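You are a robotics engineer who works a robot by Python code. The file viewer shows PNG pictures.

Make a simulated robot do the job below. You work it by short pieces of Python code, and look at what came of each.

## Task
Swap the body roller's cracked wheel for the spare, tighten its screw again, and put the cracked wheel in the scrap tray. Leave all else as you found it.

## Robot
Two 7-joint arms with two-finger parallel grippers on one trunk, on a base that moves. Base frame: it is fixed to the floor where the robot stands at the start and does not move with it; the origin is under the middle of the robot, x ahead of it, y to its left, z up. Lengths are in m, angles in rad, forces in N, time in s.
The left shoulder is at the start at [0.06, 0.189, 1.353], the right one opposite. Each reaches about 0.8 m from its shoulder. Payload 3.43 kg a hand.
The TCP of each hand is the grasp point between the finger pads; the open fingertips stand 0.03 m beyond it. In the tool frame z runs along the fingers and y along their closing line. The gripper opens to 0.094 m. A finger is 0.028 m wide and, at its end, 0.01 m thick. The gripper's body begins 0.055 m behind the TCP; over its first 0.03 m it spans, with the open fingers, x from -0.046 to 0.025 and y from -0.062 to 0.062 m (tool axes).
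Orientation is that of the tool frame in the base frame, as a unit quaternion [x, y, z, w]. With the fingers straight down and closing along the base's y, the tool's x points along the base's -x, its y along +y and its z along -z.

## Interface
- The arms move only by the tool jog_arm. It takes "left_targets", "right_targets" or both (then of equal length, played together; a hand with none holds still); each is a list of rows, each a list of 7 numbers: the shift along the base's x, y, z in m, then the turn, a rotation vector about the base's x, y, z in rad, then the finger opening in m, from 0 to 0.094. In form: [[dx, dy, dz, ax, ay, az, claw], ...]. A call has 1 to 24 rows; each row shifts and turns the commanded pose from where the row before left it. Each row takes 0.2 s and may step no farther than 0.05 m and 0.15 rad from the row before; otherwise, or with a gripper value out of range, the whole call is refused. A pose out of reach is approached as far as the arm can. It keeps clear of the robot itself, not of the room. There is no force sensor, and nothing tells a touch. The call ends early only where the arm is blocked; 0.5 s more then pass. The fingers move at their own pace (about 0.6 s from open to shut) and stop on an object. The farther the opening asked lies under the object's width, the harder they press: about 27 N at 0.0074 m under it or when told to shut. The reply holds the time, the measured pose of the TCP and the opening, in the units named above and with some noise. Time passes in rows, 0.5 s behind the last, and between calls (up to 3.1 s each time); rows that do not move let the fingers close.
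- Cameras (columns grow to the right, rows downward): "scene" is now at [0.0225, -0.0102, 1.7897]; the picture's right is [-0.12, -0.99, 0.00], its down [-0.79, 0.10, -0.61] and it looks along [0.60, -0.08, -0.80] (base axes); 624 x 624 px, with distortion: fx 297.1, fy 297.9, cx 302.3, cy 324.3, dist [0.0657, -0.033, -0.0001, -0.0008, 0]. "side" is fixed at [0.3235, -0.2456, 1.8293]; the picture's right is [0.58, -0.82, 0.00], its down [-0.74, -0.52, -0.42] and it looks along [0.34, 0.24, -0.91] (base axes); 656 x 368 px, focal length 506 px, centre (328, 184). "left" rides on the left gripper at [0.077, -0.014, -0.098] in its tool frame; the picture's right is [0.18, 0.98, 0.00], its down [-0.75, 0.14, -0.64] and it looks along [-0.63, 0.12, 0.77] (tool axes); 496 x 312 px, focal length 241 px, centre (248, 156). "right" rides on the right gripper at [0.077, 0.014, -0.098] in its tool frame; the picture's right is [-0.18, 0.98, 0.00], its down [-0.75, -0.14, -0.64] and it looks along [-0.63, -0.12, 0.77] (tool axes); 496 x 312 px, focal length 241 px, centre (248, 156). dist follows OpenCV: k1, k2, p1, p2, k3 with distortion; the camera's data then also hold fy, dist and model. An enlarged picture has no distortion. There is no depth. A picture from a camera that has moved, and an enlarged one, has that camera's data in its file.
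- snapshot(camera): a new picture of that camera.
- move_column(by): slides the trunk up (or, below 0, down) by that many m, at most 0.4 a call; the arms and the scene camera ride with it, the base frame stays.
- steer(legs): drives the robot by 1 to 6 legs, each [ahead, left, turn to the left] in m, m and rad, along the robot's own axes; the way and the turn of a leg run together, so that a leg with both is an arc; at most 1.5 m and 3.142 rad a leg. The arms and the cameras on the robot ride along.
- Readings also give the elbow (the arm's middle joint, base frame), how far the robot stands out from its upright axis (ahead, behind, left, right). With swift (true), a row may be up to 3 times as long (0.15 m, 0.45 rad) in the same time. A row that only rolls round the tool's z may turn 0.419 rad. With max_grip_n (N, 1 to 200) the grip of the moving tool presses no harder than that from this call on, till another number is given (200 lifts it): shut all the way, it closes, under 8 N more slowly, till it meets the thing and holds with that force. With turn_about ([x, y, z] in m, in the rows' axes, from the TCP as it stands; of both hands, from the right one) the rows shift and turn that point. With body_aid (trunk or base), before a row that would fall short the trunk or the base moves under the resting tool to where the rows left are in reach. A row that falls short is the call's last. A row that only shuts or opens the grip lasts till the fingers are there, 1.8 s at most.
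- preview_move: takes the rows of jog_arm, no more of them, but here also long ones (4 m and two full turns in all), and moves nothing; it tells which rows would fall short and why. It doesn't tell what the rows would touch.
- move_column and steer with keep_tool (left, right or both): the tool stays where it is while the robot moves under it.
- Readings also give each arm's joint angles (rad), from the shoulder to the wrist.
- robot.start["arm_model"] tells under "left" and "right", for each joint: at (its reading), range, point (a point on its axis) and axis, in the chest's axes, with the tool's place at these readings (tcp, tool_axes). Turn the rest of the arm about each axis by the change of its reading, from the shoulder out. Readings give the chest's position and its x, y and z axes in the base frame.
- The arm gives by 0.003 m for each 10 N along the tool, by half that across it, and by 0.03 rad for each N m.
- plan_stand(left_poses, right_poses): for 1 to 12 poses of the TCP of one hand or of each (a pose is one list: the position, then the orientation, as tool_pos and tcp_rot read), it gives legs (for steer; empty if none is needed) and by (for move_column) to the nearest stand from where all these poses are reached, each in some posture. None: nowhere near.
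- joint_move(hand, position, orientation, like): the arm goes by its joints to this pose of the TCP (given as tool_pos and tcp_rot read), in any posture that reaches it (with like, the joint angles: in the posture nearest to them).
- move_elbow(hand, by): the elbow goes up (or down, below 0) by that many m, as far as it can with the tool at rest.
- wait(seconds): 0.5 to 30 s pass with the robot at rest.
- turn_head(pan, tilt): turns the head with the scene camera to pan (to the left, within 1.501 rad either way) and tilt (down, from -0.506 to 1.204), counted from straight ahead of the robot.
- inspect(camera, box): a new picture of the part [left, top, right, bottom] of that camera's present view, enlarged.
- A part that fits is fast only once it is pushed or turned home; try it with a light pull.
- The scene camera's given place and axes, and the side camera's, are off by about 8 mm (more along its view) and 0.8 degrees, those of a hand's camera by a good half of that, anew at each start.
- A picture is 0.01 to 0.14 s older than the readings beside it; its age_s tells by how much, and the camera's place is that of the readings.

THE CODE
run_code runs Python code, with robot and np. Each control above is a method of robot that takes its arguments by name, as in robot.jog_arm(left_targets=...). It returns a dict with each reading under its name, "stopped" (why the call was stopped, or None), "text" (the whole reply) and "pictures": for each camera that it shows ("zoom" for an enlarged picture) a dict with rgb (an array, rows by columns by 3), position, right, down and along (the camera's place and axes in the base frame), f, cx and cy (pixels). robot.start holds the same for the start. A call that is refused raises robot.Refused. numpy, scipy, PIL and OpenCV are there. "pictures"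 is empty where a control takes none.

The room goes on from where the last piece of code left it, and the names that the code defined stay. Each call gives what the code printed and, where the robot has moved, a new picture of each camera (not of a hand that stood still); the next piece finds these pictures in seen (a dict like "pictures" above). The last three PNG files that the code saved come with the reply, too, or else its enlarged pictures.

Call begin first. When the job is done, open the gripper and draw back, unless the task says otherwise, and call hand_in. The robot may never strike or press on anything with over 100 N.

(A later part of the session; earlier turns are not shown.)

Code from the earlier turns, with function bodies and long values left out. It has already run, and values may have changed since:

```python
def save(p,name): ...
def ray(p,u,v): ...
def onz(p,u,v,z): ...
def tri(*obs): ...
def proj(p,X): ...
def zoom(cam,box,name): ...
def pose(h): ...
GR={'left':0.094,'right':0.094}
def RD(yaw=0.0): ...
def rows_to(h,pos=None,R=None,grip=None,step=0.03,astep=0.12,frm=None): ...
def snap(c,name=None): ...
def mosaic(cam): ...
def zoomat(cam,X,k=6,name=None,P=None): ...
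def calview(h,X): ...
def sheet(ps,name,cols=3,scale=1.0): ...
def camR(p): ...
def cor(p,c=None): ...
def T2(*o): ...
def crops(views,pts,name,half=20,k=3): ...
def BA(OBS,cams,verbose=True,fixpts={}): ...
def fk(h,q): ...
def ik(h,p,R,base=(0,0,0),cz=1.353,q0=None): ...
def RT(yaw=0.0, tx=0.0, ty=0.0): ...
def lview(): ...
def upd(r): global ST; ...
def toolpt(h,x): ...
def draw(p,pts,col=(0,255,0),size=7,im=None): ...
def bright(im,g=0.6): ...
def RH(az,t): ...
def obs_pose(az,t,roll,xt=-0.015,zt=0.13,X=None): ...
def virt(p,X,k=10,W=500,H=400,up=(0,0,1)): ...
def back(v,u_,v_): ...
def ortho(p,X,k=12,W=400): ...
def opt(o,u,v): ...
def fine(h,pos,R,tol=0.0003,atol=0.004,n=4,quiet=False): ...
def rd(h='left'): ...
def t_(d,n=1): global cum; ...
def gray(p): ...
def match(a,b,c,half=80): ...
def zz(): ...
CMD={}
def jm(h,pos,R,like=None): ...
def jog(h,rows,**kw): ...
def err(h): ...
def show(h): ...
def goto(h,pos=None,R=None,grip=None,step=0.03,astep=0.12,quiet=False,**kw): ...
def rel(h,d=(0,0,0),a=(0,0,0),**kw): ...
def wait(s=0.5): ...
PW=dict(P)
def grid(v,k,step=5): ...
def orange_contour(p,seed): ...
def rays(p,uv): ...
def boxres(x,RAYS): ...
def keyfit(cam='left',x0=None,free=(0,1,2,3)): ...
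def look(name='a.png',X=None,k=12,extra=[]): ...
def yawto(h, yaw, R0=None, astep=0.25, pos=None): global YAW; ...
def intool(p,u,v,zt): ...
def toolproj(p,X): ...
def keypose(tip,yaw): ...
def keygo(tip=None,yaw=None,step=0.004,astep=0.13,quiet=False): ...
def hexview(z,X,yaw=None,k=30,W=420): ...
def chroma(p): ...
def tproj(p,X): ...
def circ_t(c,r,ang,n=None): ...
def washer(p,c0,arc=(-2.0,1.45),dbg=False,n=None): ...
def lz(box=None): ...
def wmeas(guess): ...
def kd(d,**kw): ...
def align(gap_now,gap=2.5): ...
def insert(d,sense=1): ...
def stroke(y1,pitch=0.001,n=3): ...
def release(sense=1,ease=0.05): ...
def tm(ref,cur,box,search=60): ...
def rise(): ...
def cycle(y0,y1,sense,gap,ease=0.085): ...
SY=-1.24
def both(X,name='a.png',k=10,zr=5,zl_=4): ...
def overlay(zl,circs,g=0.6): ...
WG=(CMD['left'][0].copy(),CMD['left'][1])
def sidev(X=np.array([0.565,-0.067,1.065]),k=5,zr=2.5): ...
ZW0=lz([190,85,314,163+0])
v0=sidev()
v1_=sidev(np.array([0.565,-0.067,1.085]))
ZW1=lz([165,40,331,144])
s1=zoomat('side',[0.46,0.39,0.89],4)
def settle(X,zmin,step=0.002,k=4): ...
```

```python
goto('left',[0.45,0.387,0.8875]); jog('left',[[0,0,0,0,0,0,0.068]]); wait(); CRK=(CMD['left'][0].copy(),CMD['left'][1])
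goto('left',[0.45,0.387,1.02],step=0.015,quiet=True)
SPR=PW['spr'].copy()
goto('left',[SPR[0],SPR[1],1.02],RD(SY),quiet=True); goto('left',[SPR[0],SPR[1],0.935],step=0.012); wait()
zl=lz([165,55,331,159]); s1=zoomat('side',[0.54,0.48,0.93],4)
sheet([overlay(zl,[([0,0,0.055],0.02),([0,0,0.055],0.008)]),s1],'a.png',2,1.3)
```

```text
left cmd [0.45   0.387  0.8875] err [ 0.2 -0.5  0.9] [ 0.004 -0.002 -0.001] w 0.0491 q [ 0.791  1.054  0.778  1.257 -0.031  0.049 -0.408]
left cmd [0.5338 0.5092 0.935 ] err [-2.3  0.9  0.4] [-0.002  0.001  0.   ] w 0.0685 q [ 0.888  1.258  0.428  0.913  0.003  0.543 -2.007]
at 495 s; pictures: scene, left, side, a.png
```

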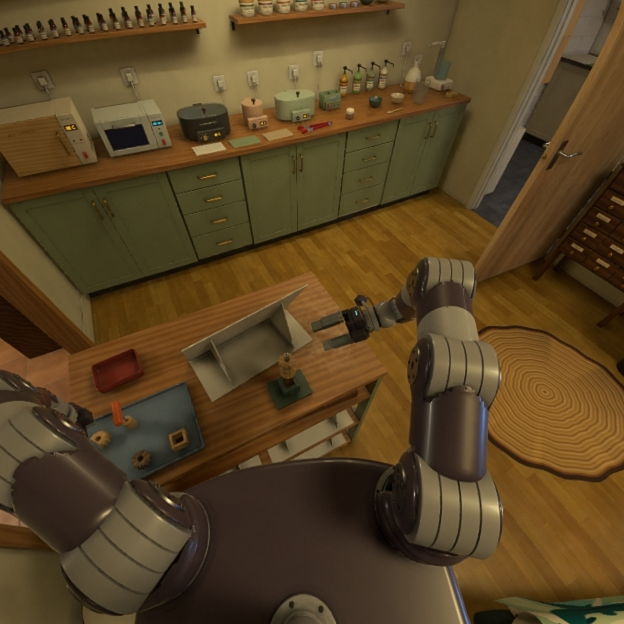

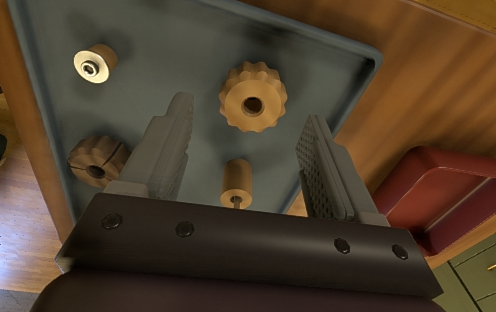

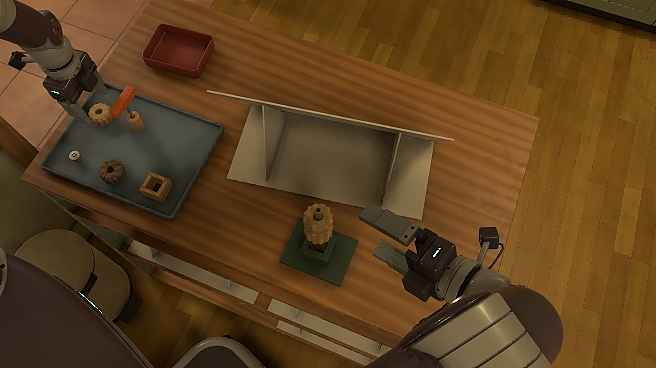

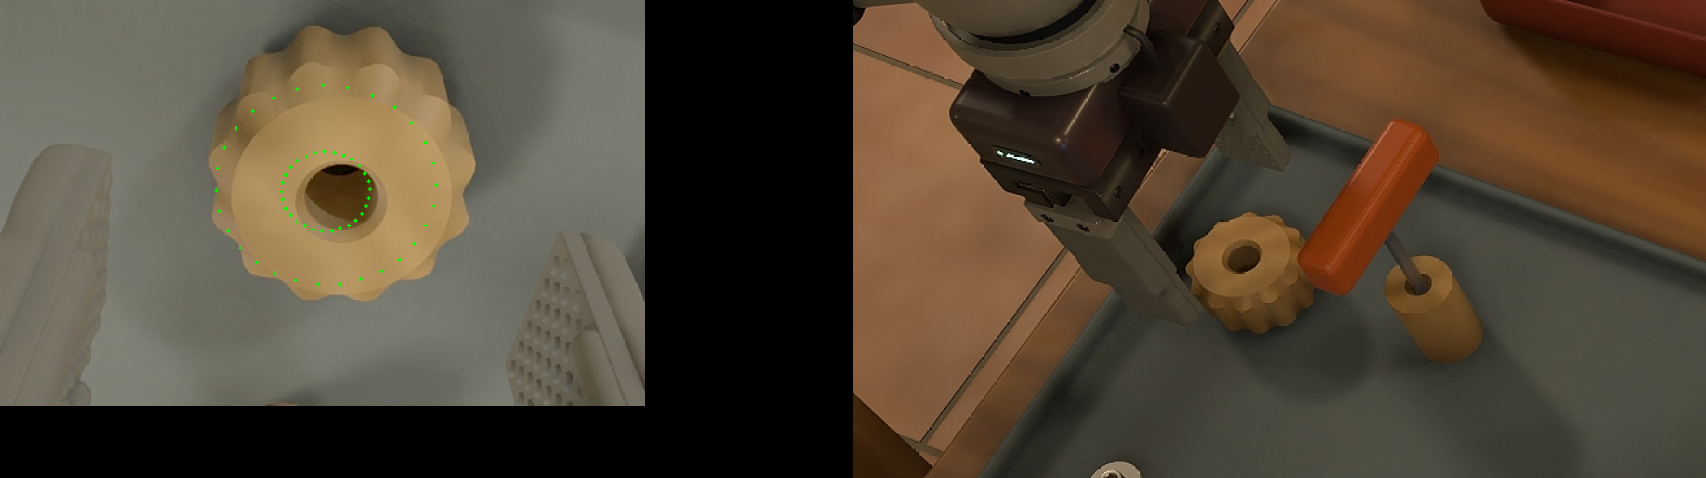

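```python
x=intool(zl,341/1.3,201/1.3,0.055); print(x*1000)
p=CMD['left'][0]+CMD['left'][1].apply([x[0],x[1],0]); goto('left',[p[0],p[1],0.925],step=0.005,quiet=True); goto('left',[p[0],p[1],0.888],step=0.006); wait()
za_=lz([190,85,314,163])
jog('left',[[0,0,0,0,0,0,0.056]]); jog('left',[[0,0,0,0,0,0,0.0]],max_grip_n=14); wait(); show('left')
rel('left',[0,0,0.02],step=0.004,quiet=True); goto('left',[p[0],p[1],1.03],step=0.015); wait()
zb_=lz([190,85,314,163])
sheet([bright(za_['rgb']),bright(zb_['rgb']),bright(ZW0['rgb'])],'a.png',3)
```

```text
[-1.2499  3.2097 55.    ]
left cmd [0.5372 0.5091 0.888 ] err [-1.7  0.5  1.6] [-0.002  0.001  0.   ] w 0.0685 q [ 0.881  1.459  0.356  0.761  0.003  0.565 -2.002]
left cmd [0.5372 0.5091 0.888 ] err [-1.5  0.1  1.7] [-0.004  0.005  0.   ] w 0.049 q [ 0.881  1.464  0.351  0.756  0.     0.574 -1.998]
left cmd [0.5372 0.5091 1.03  ] err [-1.1 -0.7  1.5] [-0.     0.003  0.   ] w 0.049 q [ 0.88   0.965  0.456  1.105  0.     0.618 -1.997]
at 504 s; pictures: scene, left, side, a.png
```

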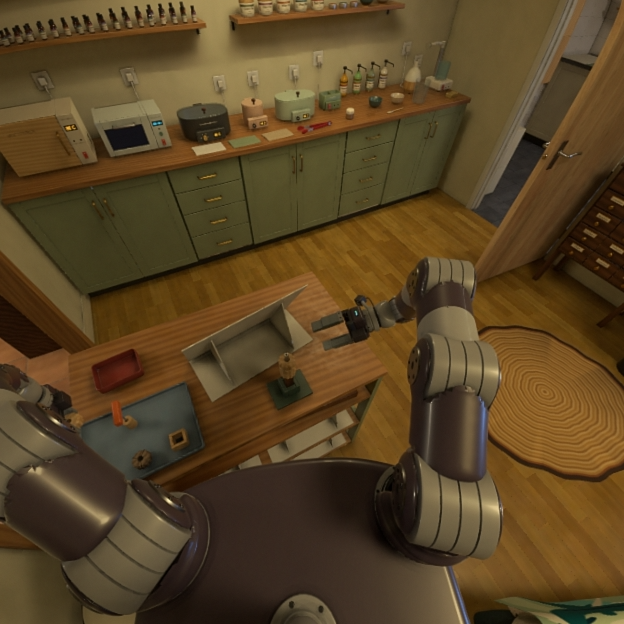

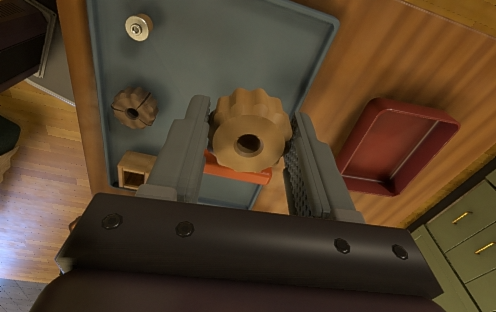

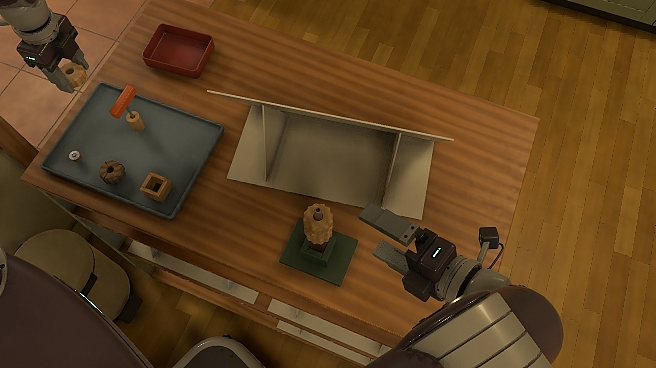

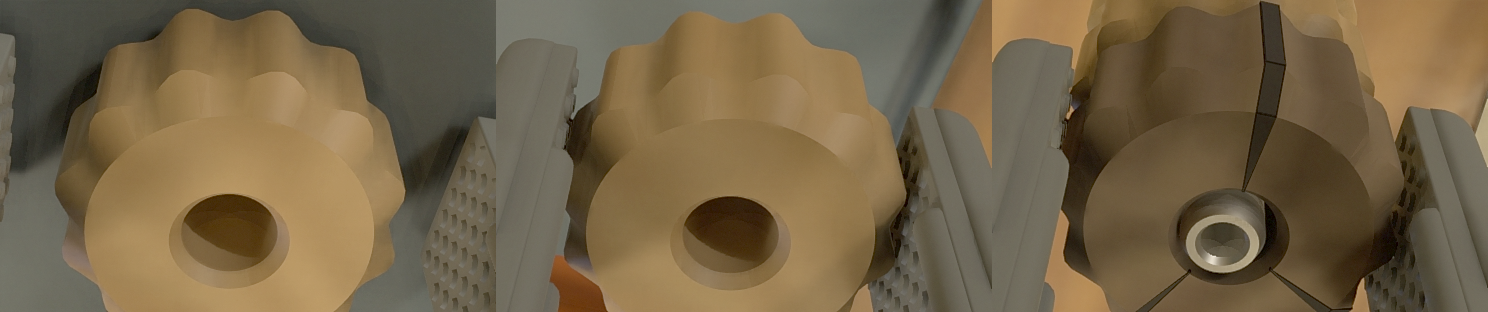

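```python
goto('left',[0.48,0.40,1.08],step=0.02,quiet=True); goto('left',[0.46,0.22,1.14],step=0.02,quiet=True); goto('left',[0.49,0.04,1.15],step=0.02,quiet=True)
p=WG[0]+WG[1].apply([0.0008,0,0]); goto('left',[p[0],p[1],1.15],step=0.02,quiet=True); goto('left',[p[0],p[1],1.121],step=0.006); wait()
X=np.array([0.565,-0.067,1.085]); va=sidev(X,7,3.5); zl=lz([165,40,331,144])
goto('right',*obs_pose(0.5,0.35,1.57,zt=0.145)); wait(); vb=sidev(X,7,3.5)
sheet([grid(va,7,5),grid(vb,7,5),bright(zl['rgb'])],'a.png',3)
```

```text
left cmd [ 0.565  -0.0662  1.121 ] err [ 0.4 -1.6  1. ] [0. 0. 0.] w 0.049 q [-0.459  0.654  0.478  1.353  0.002  0.656 -0.658]
right cmd [ 0.4526 -0.1453  1.1347] err [ 0.1 -0.7 -1.5] [ 0.001 -0.001 -0.001] w 0.094 q [ 0.171  0.665  0.873  2.15  -0.735 -1.623 -1.953]
at 519 s; pictures: scene, right, left, side, a.png
```

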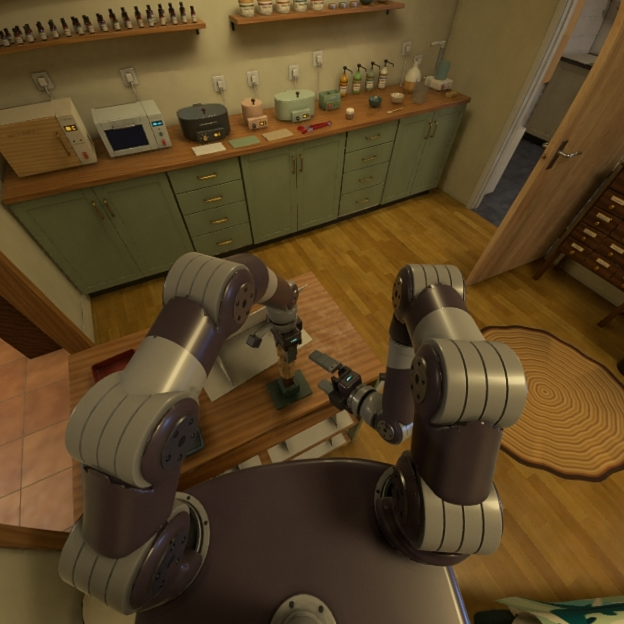

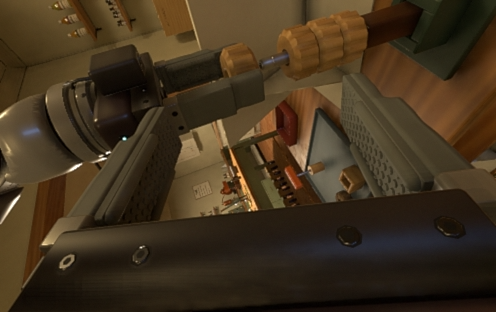

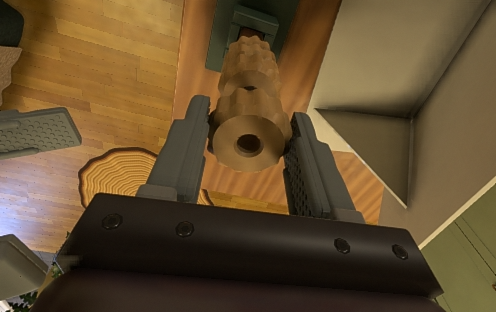

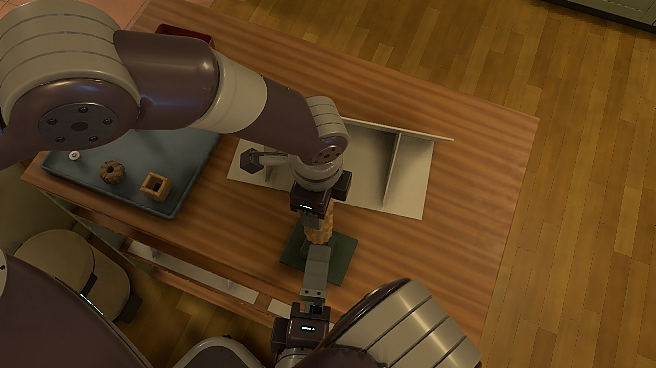

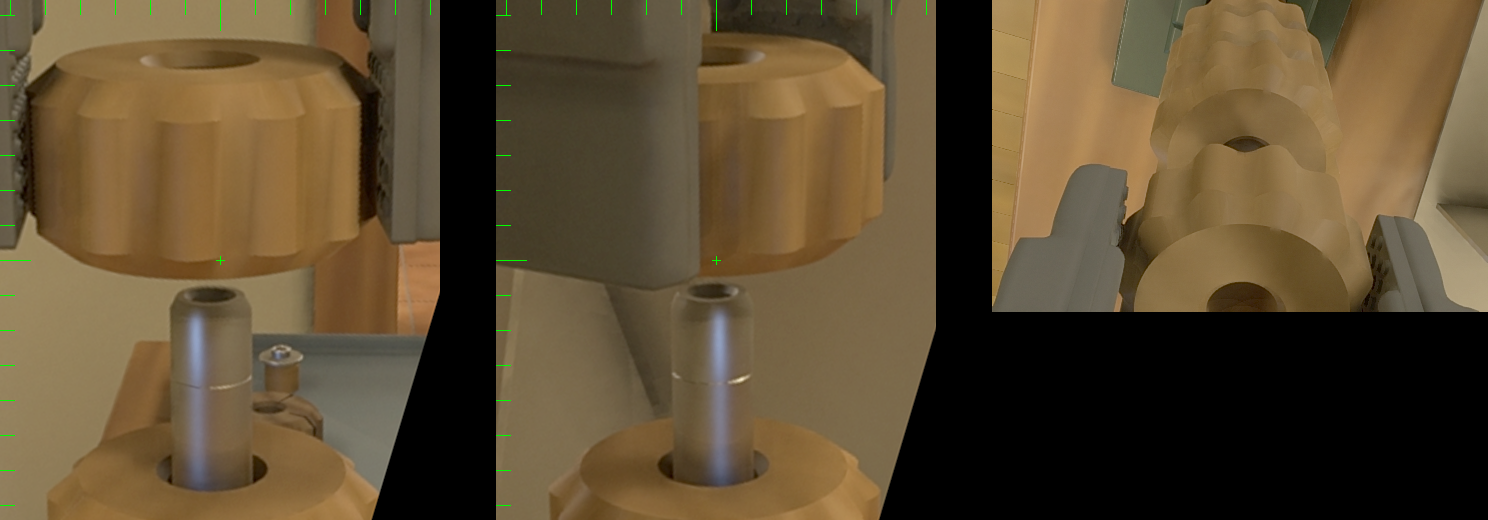

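```python
OBS15=obs_pose(1.5,0.35,1.57)
goto('right',*obs_pose(1.0,0.35,1.57,zt=0.14),quiet=True); goto('right',*OBS15,quiet=True)
rel('left',[0.001,0.0004,0],quiet=True); rel('left',[0,0,-0.014],step=0.002); wait(); v0=sidev()
assert err('left')[0][2]<3.5
rel('left',[0,0,-0.012],step=0.002); assert err('left')[0][2]<3.5
rel('left',[0,0,-0.0095],step=0.002); wait(); v1_=sidev(); zl=lz([190,85,314,163])
sheet([grid(v0,5,5),grid(v1_,5,5),bright(zl['rgb'])],'a.png',3)
```

```text
left cmd [ 0.566  -0.0658  1.107 ] err [-0.8 -0.   1.3] [0.001 0.002 0.   ] w 0.049 q [-0.456  0.684  0.487  1.339  0.002  0.632 -0.663]
left cmd [ 0.566  -0.0658  1.095 ] err [-3.  -0.  -0.3] [0. 0. 0.] w 0.049 q [-0.459  0.71   0.496  1.328  0.002  0.607 -0.66 ]
left cmd [ 0.566  -0.0658  1.0855] err [-1.8 -0.6 -0.9] [-0.002  0.001  0.   ] w 0.049 q [-0.456  0.735  0.499  1.312  0.003  0.595 -0.663]
at 529 s; pictures: scene, right, left, side, a.png
```

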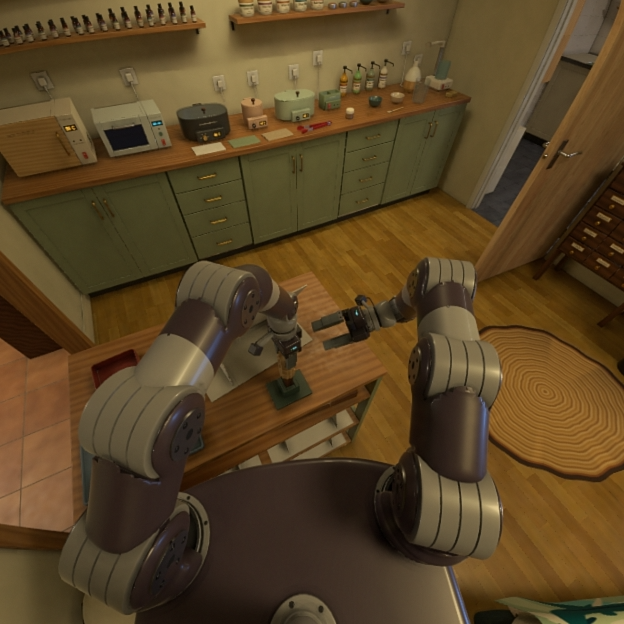

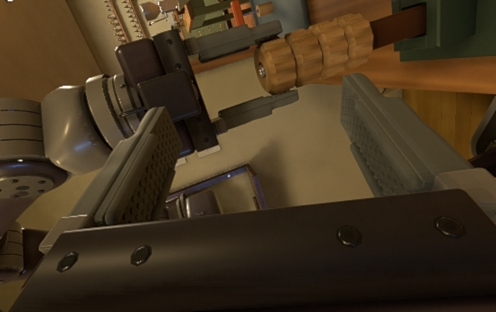

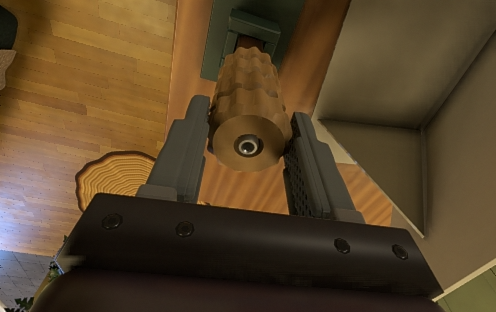

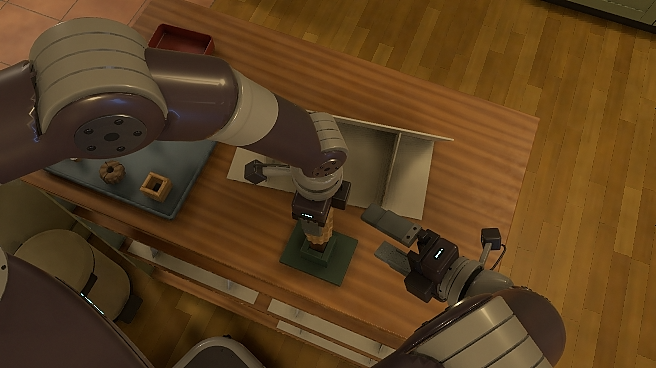

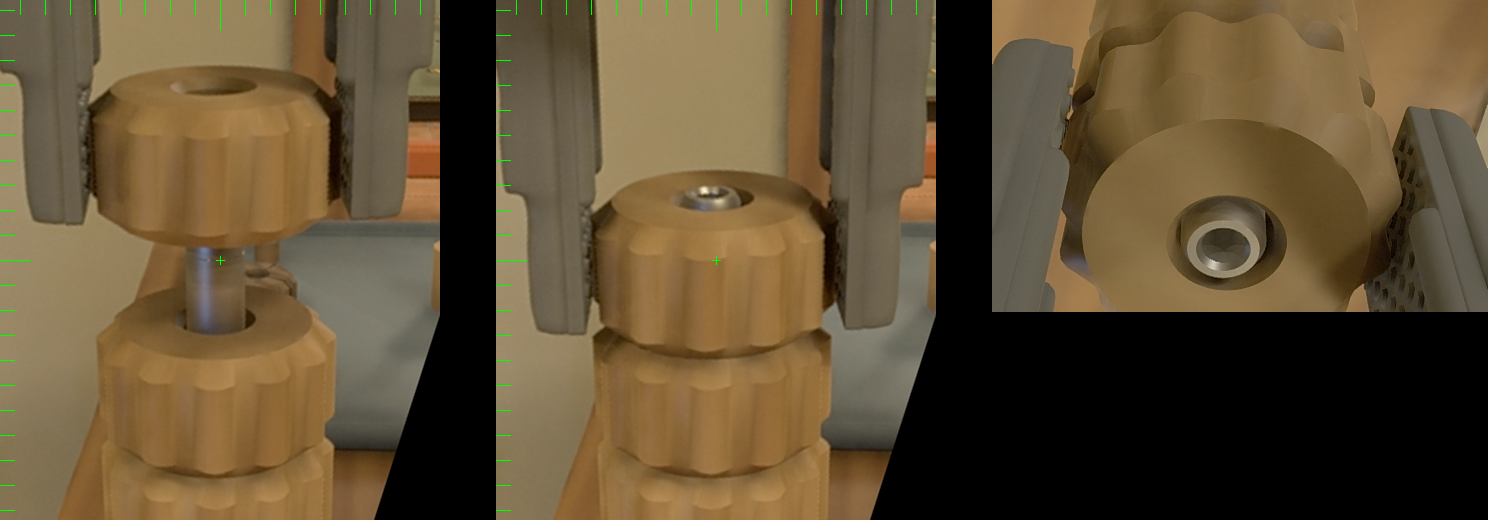

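```python
jog('left',[[0,0,0,0,0,0,0.068]]); wait(); rel('left',[0,0,0.06],step=0.01,quiet=True); v0=sidev()
goto('left',[0.49,0.04,1.15],grip=0.03,quiet=True); goto('left',[0.46,0.22,1.13],quiet=True); goto('left',[0.44,0.42,1.02],quiet=True)
goto('left',[0.4289,0.4783,0.96],grip=0.016,quiet=True); goto('left',[0.4289,0.4783,0.915],step=0.008); wait()
zl=lz([200,85,304,150])
sheet([overlay(zl,[([0,0,0.039],0.0048),([0,0,0.0435],0.011)]),grid(v0,5,5)],'a.png',2,1.4)
```

```text
left cmd [0.4289 0.4783 0.915 ] err [-1.9 -0.8 -0.5] [ 0.002  0.003 -0.003] w 0.0159 q [ 1.018  1.051  0.679  1.199 -0.012  0.211 -2.124]
at 542 s; pictures: scene, left, side, a.png
```

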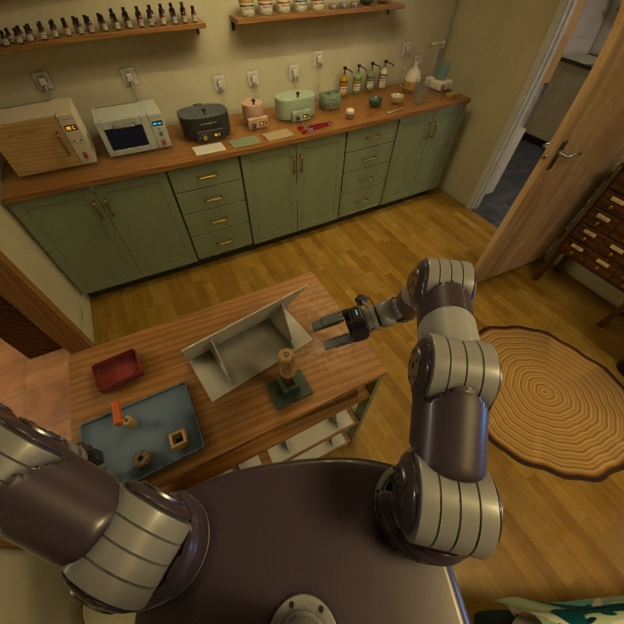

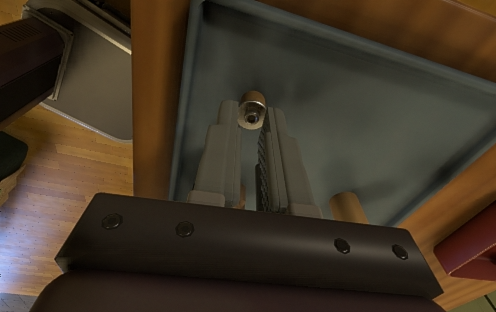

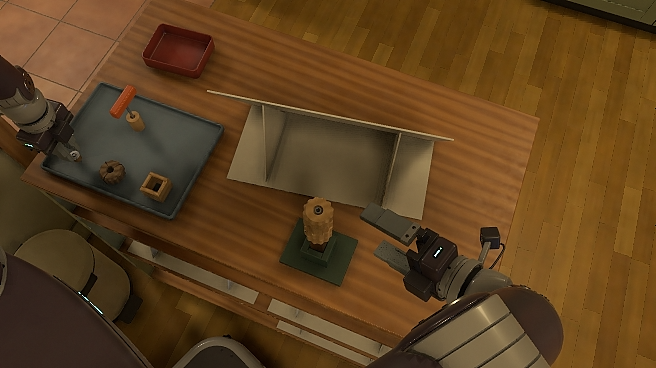

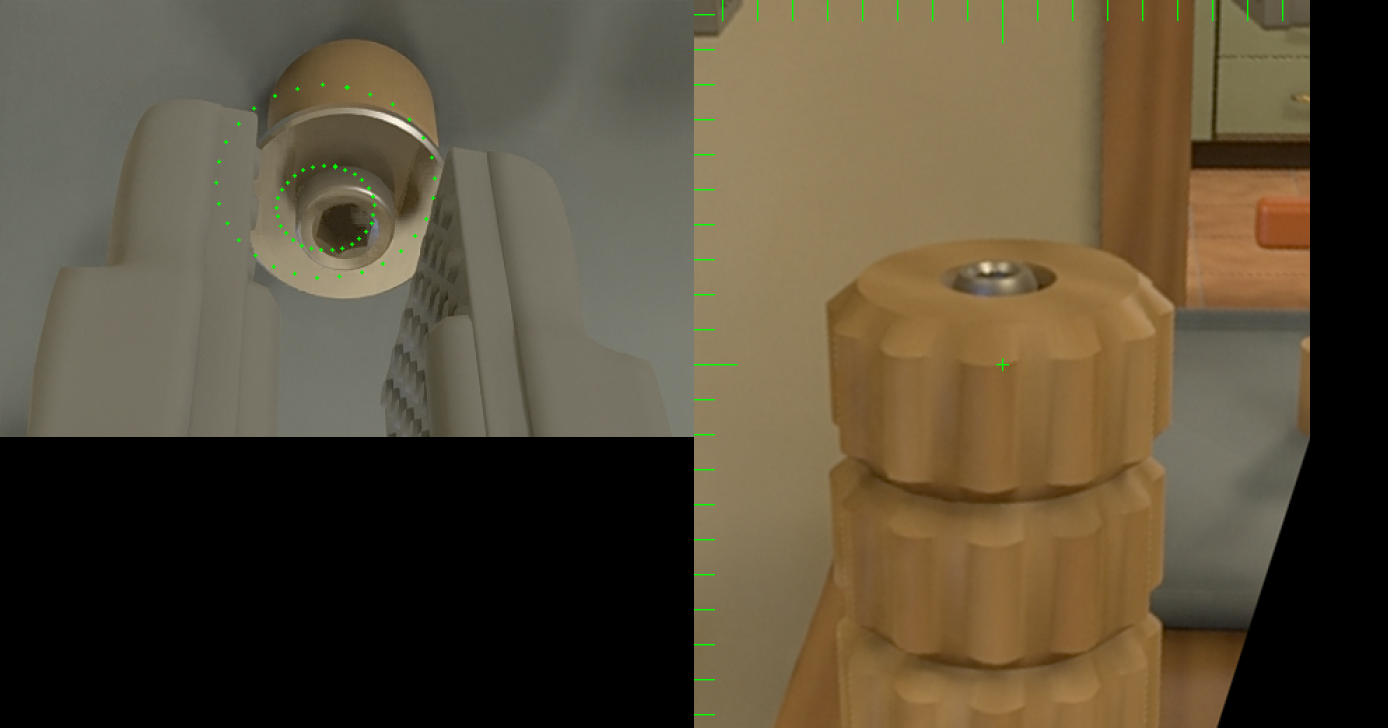

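```python
x=intool(zl,346/1.4,228/1.4,0.039); print(x*1000)
rel('left',CMD['left'][1].apply([x[0],x[1],0.002]),step=0.002); wait(); za_=lz([200,85,304,150])
rel('left',[0,0,-0.007],step=0.002); wait(); zb_=lz([200,85,304,150])
sheet([overlay(z,[([0,0,zt],0.0048),([0,0,zt+0.0045],0.011)]) for z,zt in((za_,0.037),(zb_,0.030))],'a.png',2,1.4)
```

```text
[-1.8092  2.4859 39.    ]
left cmd [0.4318 0.4774 0.913 ] err [-1.8 -1.4 -0. ] [ 0.002  0.003 -0.003] w 0.0159 q [ 1.009  1.059  0.675  1.19  -0.014  0.213 -2.115]
left cmd [0.4318 0.4774 0.906 ] err [-1.3  0.1 -0.7] [ 0.002  0.003 -0.003] w 0.0159 q [ 1.009  1.084  0.672  1.171 -0.012  0.211 -2.115]
at 545 s; pictures: scene, left, side, a.png
```

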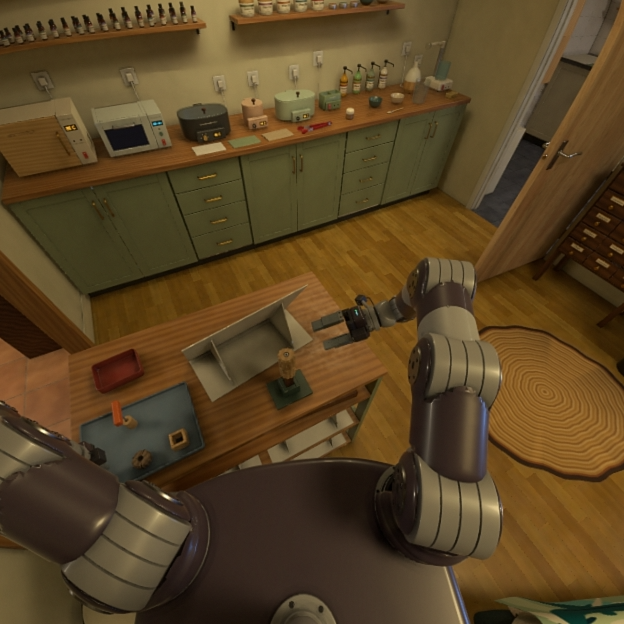

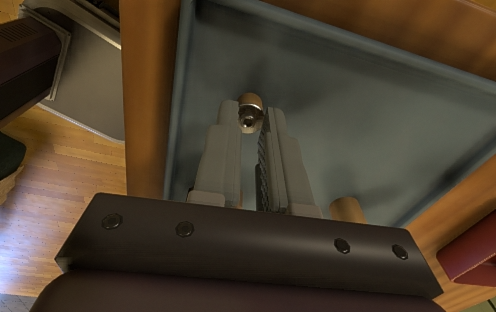

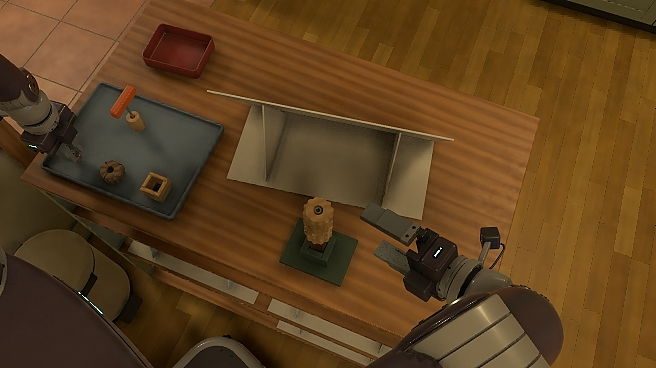

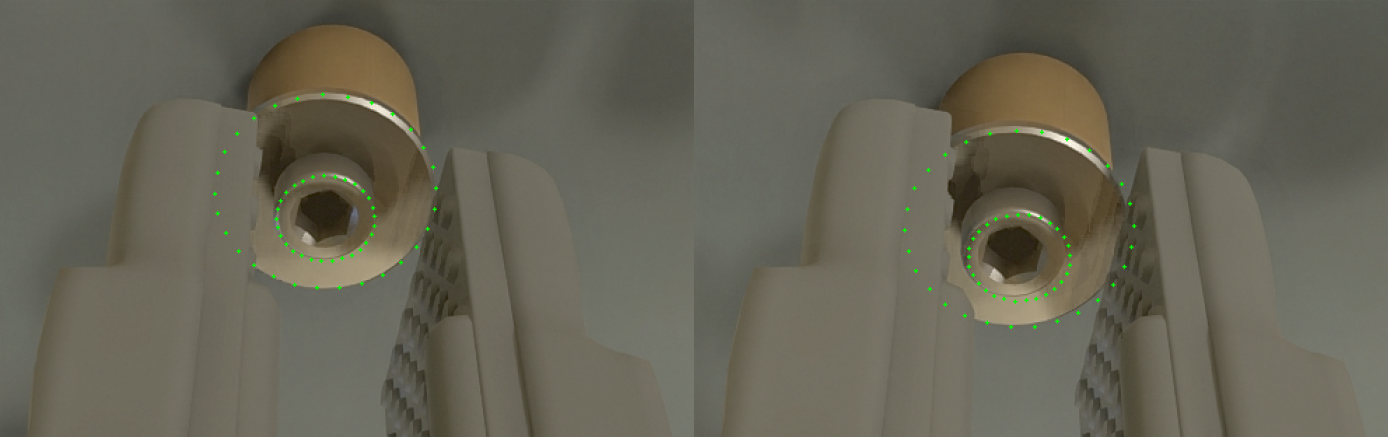

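```python
box=[200,85,304,150]; prev=lz(box); c0=(232,165); stops=0; last=np.array(c0,float)
for i in range(7):
    rel('left',[0,0,-0.0012],quiet=True); jog('left',[[0,0,0,0,0,0,GR['left']]])
    z=lz(box); c,v=match(prev,z,c0,34); print(round(CMD['left'][0][2],4),np.round(c-c0,1),round(v,2),err('left')[0])
    stops=stops+1 if abs(c[1]-last[1])<1.0 else 0; last=c
    if stops>=2: break
sheet([bright(z['rgb'])],'a.png',1,1.3)
```

```text
0.9048 [1.8 4.9] 0.98 [-1.  -0.2  1. ]
0.9036 [ 5.2 10.7] 0.97 [-2.2 -1.6  0.8]
0.9024 [ 4.9 11. ] 0.97 [-2.2 -1.3  1.9]
0.9012 [ 4.4 10.9] 0.97 [-1.8 -1.2  3.1]
at 548 s; pictures: scene, side, a.png
```

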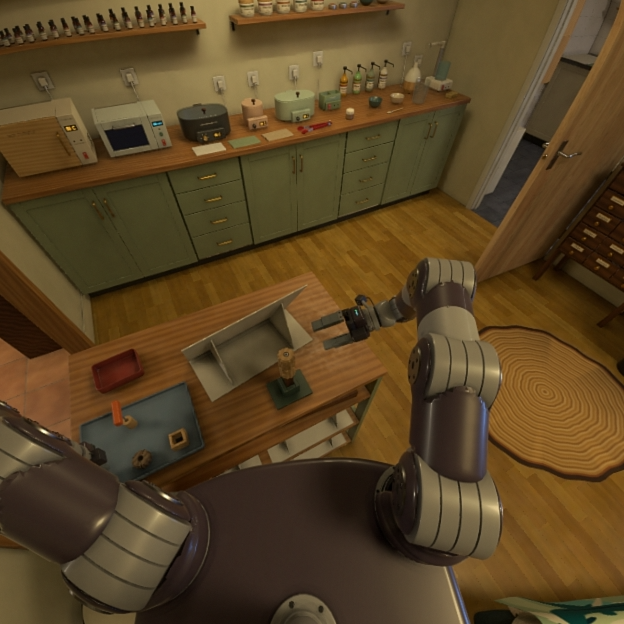

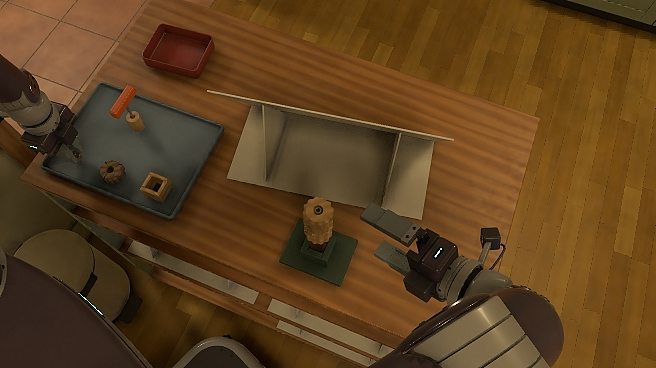

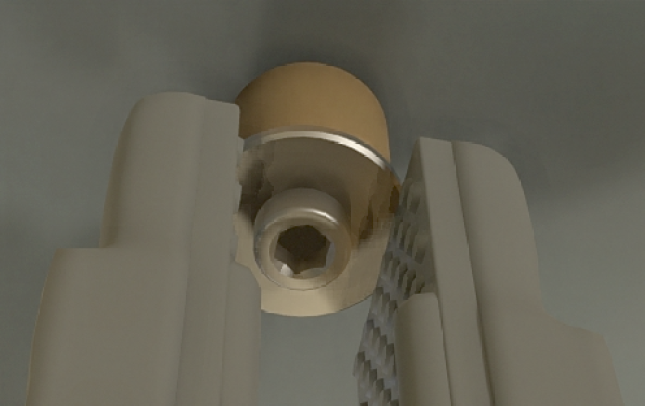

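```python
p=CMD['left'][0]; goto('left',[p[0],p[1],0.9038])
jog('left',[[0,0,0,0,0,0,0.0]],max_grip_n=14); wait(1); show('left'); za_=lz(box)
rel('left',[0,0,0.004],step=0.001); wait(3); show('left'); zb_=lz(box)
rel('left',[0,0,0.016],step=0.002); wait(2); show('left'); zc_=lz(box)
sheet([bright(z['rgb']) for z in(za_,zb_,zc_)],'a.png',3)
```

```text
left cmd [0.4318 0.4774 0.9038] err [-1.1 -0.7  0.7] [ 0.002  0.003 -0.003] w 0.0159 q [ 1.009  1.091  0.67   1.168 -0.012  0.211 -2.115]
left cmd [0.4318 0.4774 0.9038] err [-1.1 -0.7  0.9] [ 0.001  0.004 -0.003] w 0.0079 q [ 1.009  1.093  0.668  1.166 -0.017  0.216 -2.11 ]
left cmd [0.4318 0.4774 0.9078] err [-2.3 -0.3 -1.5] [ 0.001  0.004 -0.003] w 0.0079 q [ 1.009  1.08   0.67   1.175 -0.017  0.215 -2.11 ]
left cmd [0.4318 0.4774 0.9078] err [-2.2 -0.3 -1.5] [ 0.001  0.004 -0.003] w 0.0079 q [ 1.009  1.08   0.67   1.175 -0.017  0.216 -2.11 ]
left cmd [0.4318 0.4774 0.9238] err [-0.9 -0.7  0.6] [ 0.001  0.004 -0.003] w 0.0079 q [ 1.009  1.023  0.677  1.216 -0.016  0.225 -2.112]
left cmd [0.4318 0.4774 0.9238] err [-0.8 -0.7  0.4] [ 0.001  0.004 -0.003] w 0.0079 q [ 1.009  1.023  0.677  1.216 -0.016  0.225 -2.112]
at 559 s; pictures: scene, left, side, a.png
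```

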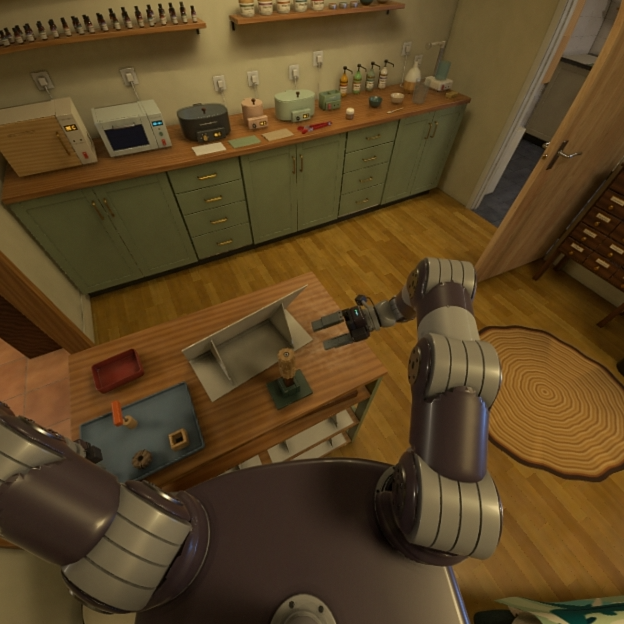

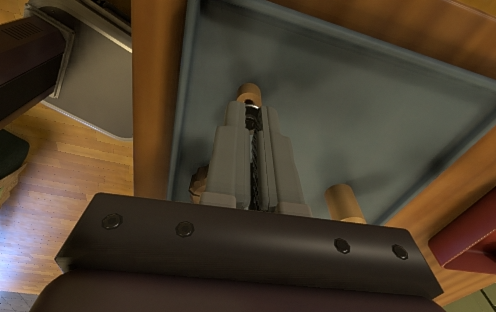

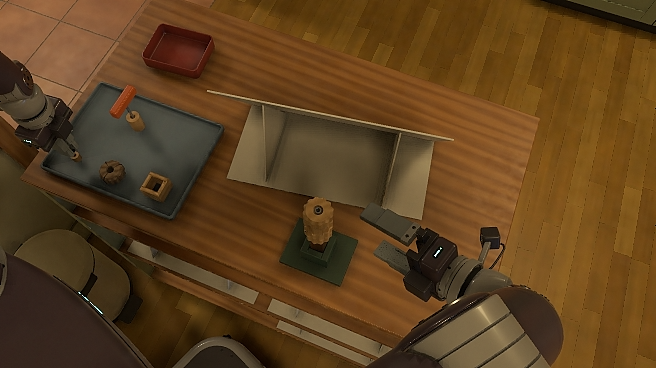

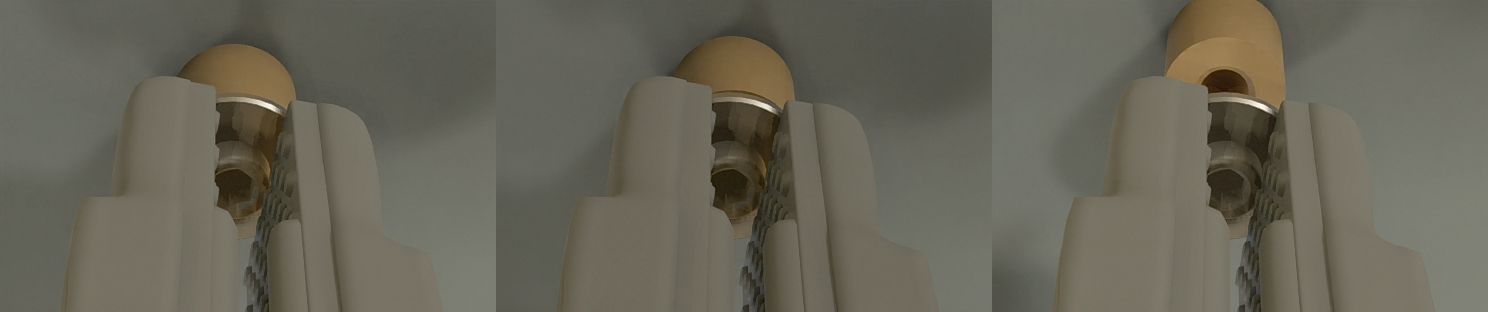

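```python
OBSB=obs_pose(1.5,0.35,1.57,zt=0.175); goto('right',*OBSB)
goto('left',[0.44,0.44,1.0],step=0.012,quiet=True); goto('left',[0.485,0.22,1.12],step=0.012,quiet=True); goto('left',[0.505,0.03,1.145],step=0.012,quiet=True)
goto('left',[0.565,-0.0675,1.145],step=0.012,quiet=True)
goto('left',R=RD(0.33),astep=0.08,quiet=True); goto('left',[0.565,-0.0675,1.126],step=0.004); wait()
X=np.array([0.565,-0.067,1.088]); va,zla=both(X,None,zr=6)
goto('left',R=RD(1.9),astep=0.08); wait(); vb,zlb=both(X,None,zr=6)
sheet([grid(va,10,1),grid(vb,10,1),bright(zlb['rgb'])],'a.png',3)
```

```text
right cmd [ 0.5682 -0.2319  1.145 ] err [ 0.2 -2.   0.5] [-0.002  0.005 -0.002] w 0.094 q [ 0.389  1.114  0.22   1.279 -2.117 -1.475 -1.093]
left cmd [ 0.565  -0.0675  1.126 ] err [-2.8 -0.9  2.1] [ 0.002  0.    -0.003] w 0.0079 q [-0.464  0.635  0.482  1.358  0.     0.667  0.913]
left cmd [ 0.565  -0.0675  1.126 ] err [-2.3 -1.   2.2] [-0.    -0.    -0.001] w 0.0079 q [-0.463  0.637  0.482  1.354  0.     0.667  2.487]
at 585 s; pictures: scene, right, left, side, a.png
```

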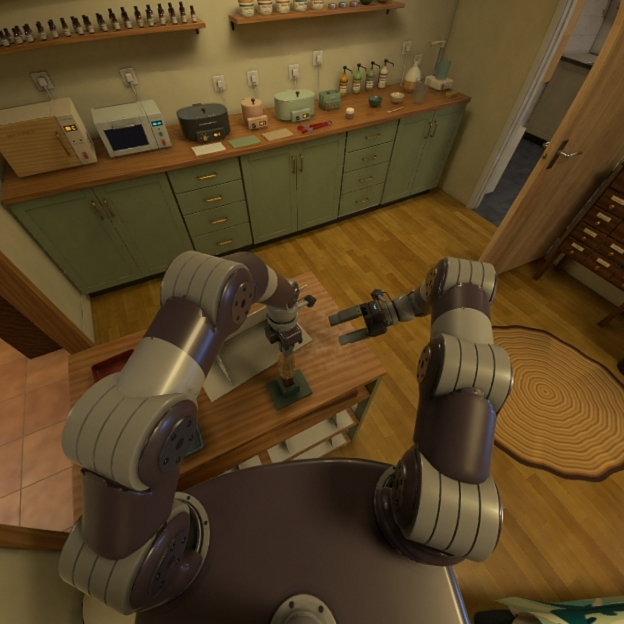

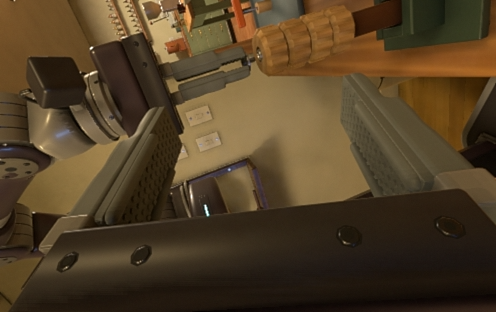

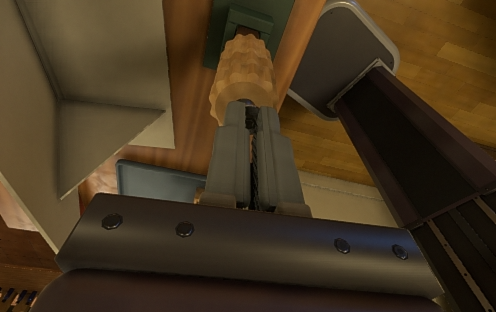

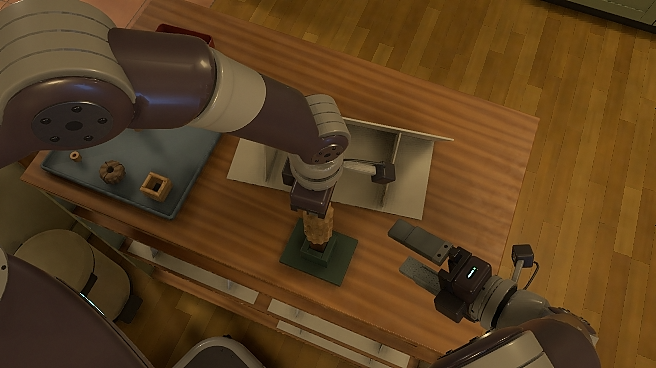

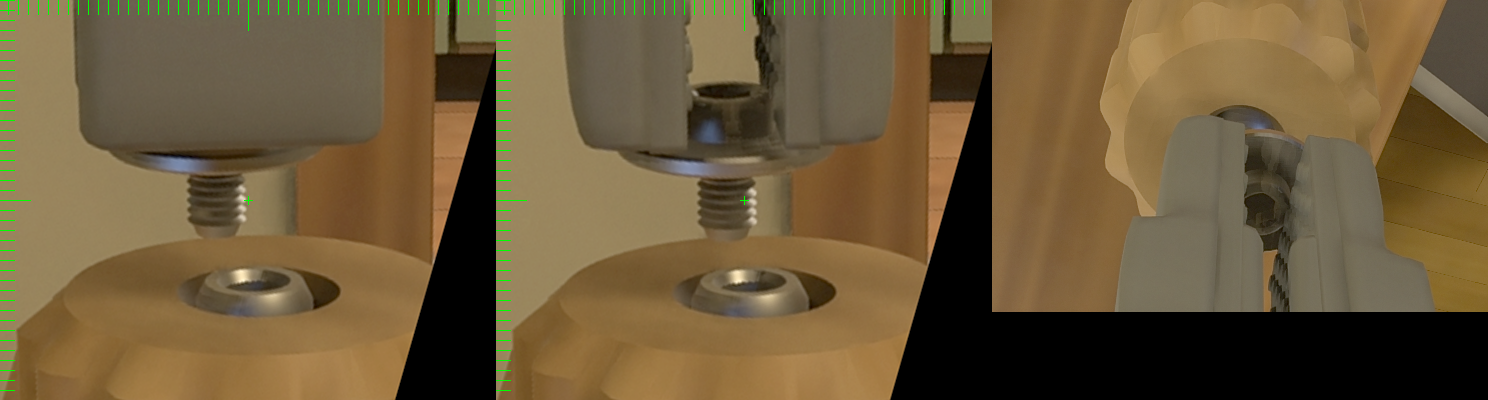

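```python
rel('left',[0.0023*0.946,0.0023*0.324,-0.001]); wait(); va,_=both(X,None,zr=6)
goto('right',*obs_pose(1.0,0.35,1.57,zt=0.18),quiet=True); goto('right',*obs_pose(0.55,0.35,1.57,zt=0.17)); wait(); vb,zlb=both(X,None,zr=6)
print(va['right'],vb['right'])
sheet([grid(va,10,1),grid(vb,10,1)],'a.png',2,1.4)
```

```text
left cmd [ 0.5672 -0.0668  1.125 ] err [-2.8 -1.6  2.1] [-0.     0.003 -0.001] w 0.0079 q [-0.459  0.642  0.48   1.349  0.     0.668  2.482]
right cmd [ 0.4366 -0.1631  1.1433] err [-1.  -2.1 -0.2] [0.002 0.003 0.002] w 0.094 q [ 0.372  0.642  0.869  2.169 -0.949 -1.518 -2.033]
[ 0.9689  0.2475 -0.    ] [ 0.7698 -0.6383  0.    ]
at 591 s; pictures: scene, right, side, a.png
```

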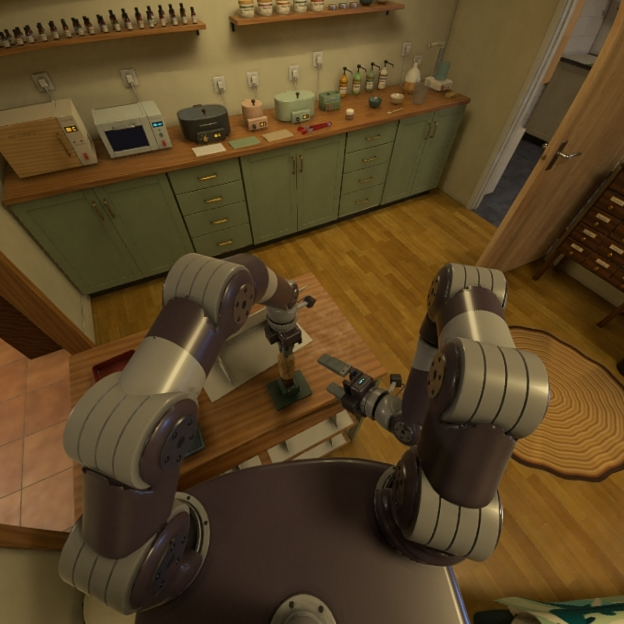

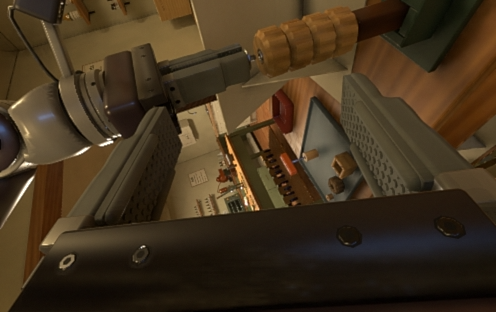

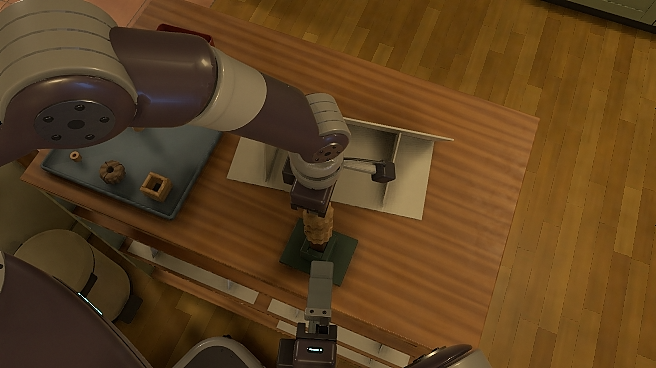

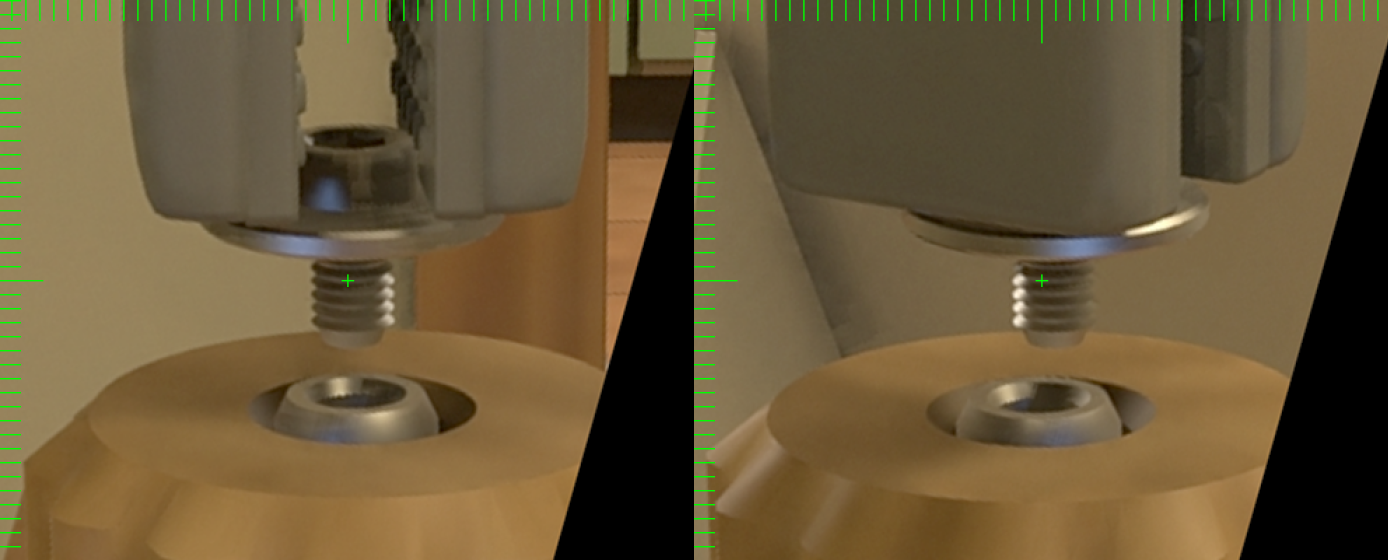

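```python
rel('left',[-0.00015,0.0016,-0.001]); wait(); va,_=both(X,None,zr=6)
rel('left',[0,0,-0.0045],step=0.0012); wait(); vb,_=both(X,None,zr=6)
rel('left',[0,0,-0.003],step=0.001); wait(); vc,_=both(X,None,zr=6)
sheet([grid(v,10,1) for v in(va,vb,vc)],'a.png',3)
```

```text
left cmd [ 0.567  -0.0652  1.124 ] err [-2.2 -1.4  0.8] [-0.     0.003 -0.001] w 0.0079 q [-0.456  0.646  0.501  1.333  0.002  0.66   2.478]
left cmd [ 0.567  -0.0652  1.1195] err [-1.7 -1.7  1. ] [ 0.002  0.003 -0.001] w 0.0079 q [-0.457  0.656  0.504  1.328  0.     0.653  2.478]
left cmd [ 0.567  -0.0652  1.1165] err [-3.8 -1.6  1.1] [ 0.002  0.003 -0.001] w 0.0079 q [-0.457  0.663  0.504  1.325  0.     0.649  2.48 ]
at 595 s; pictures: scene, left, side, a.png
```

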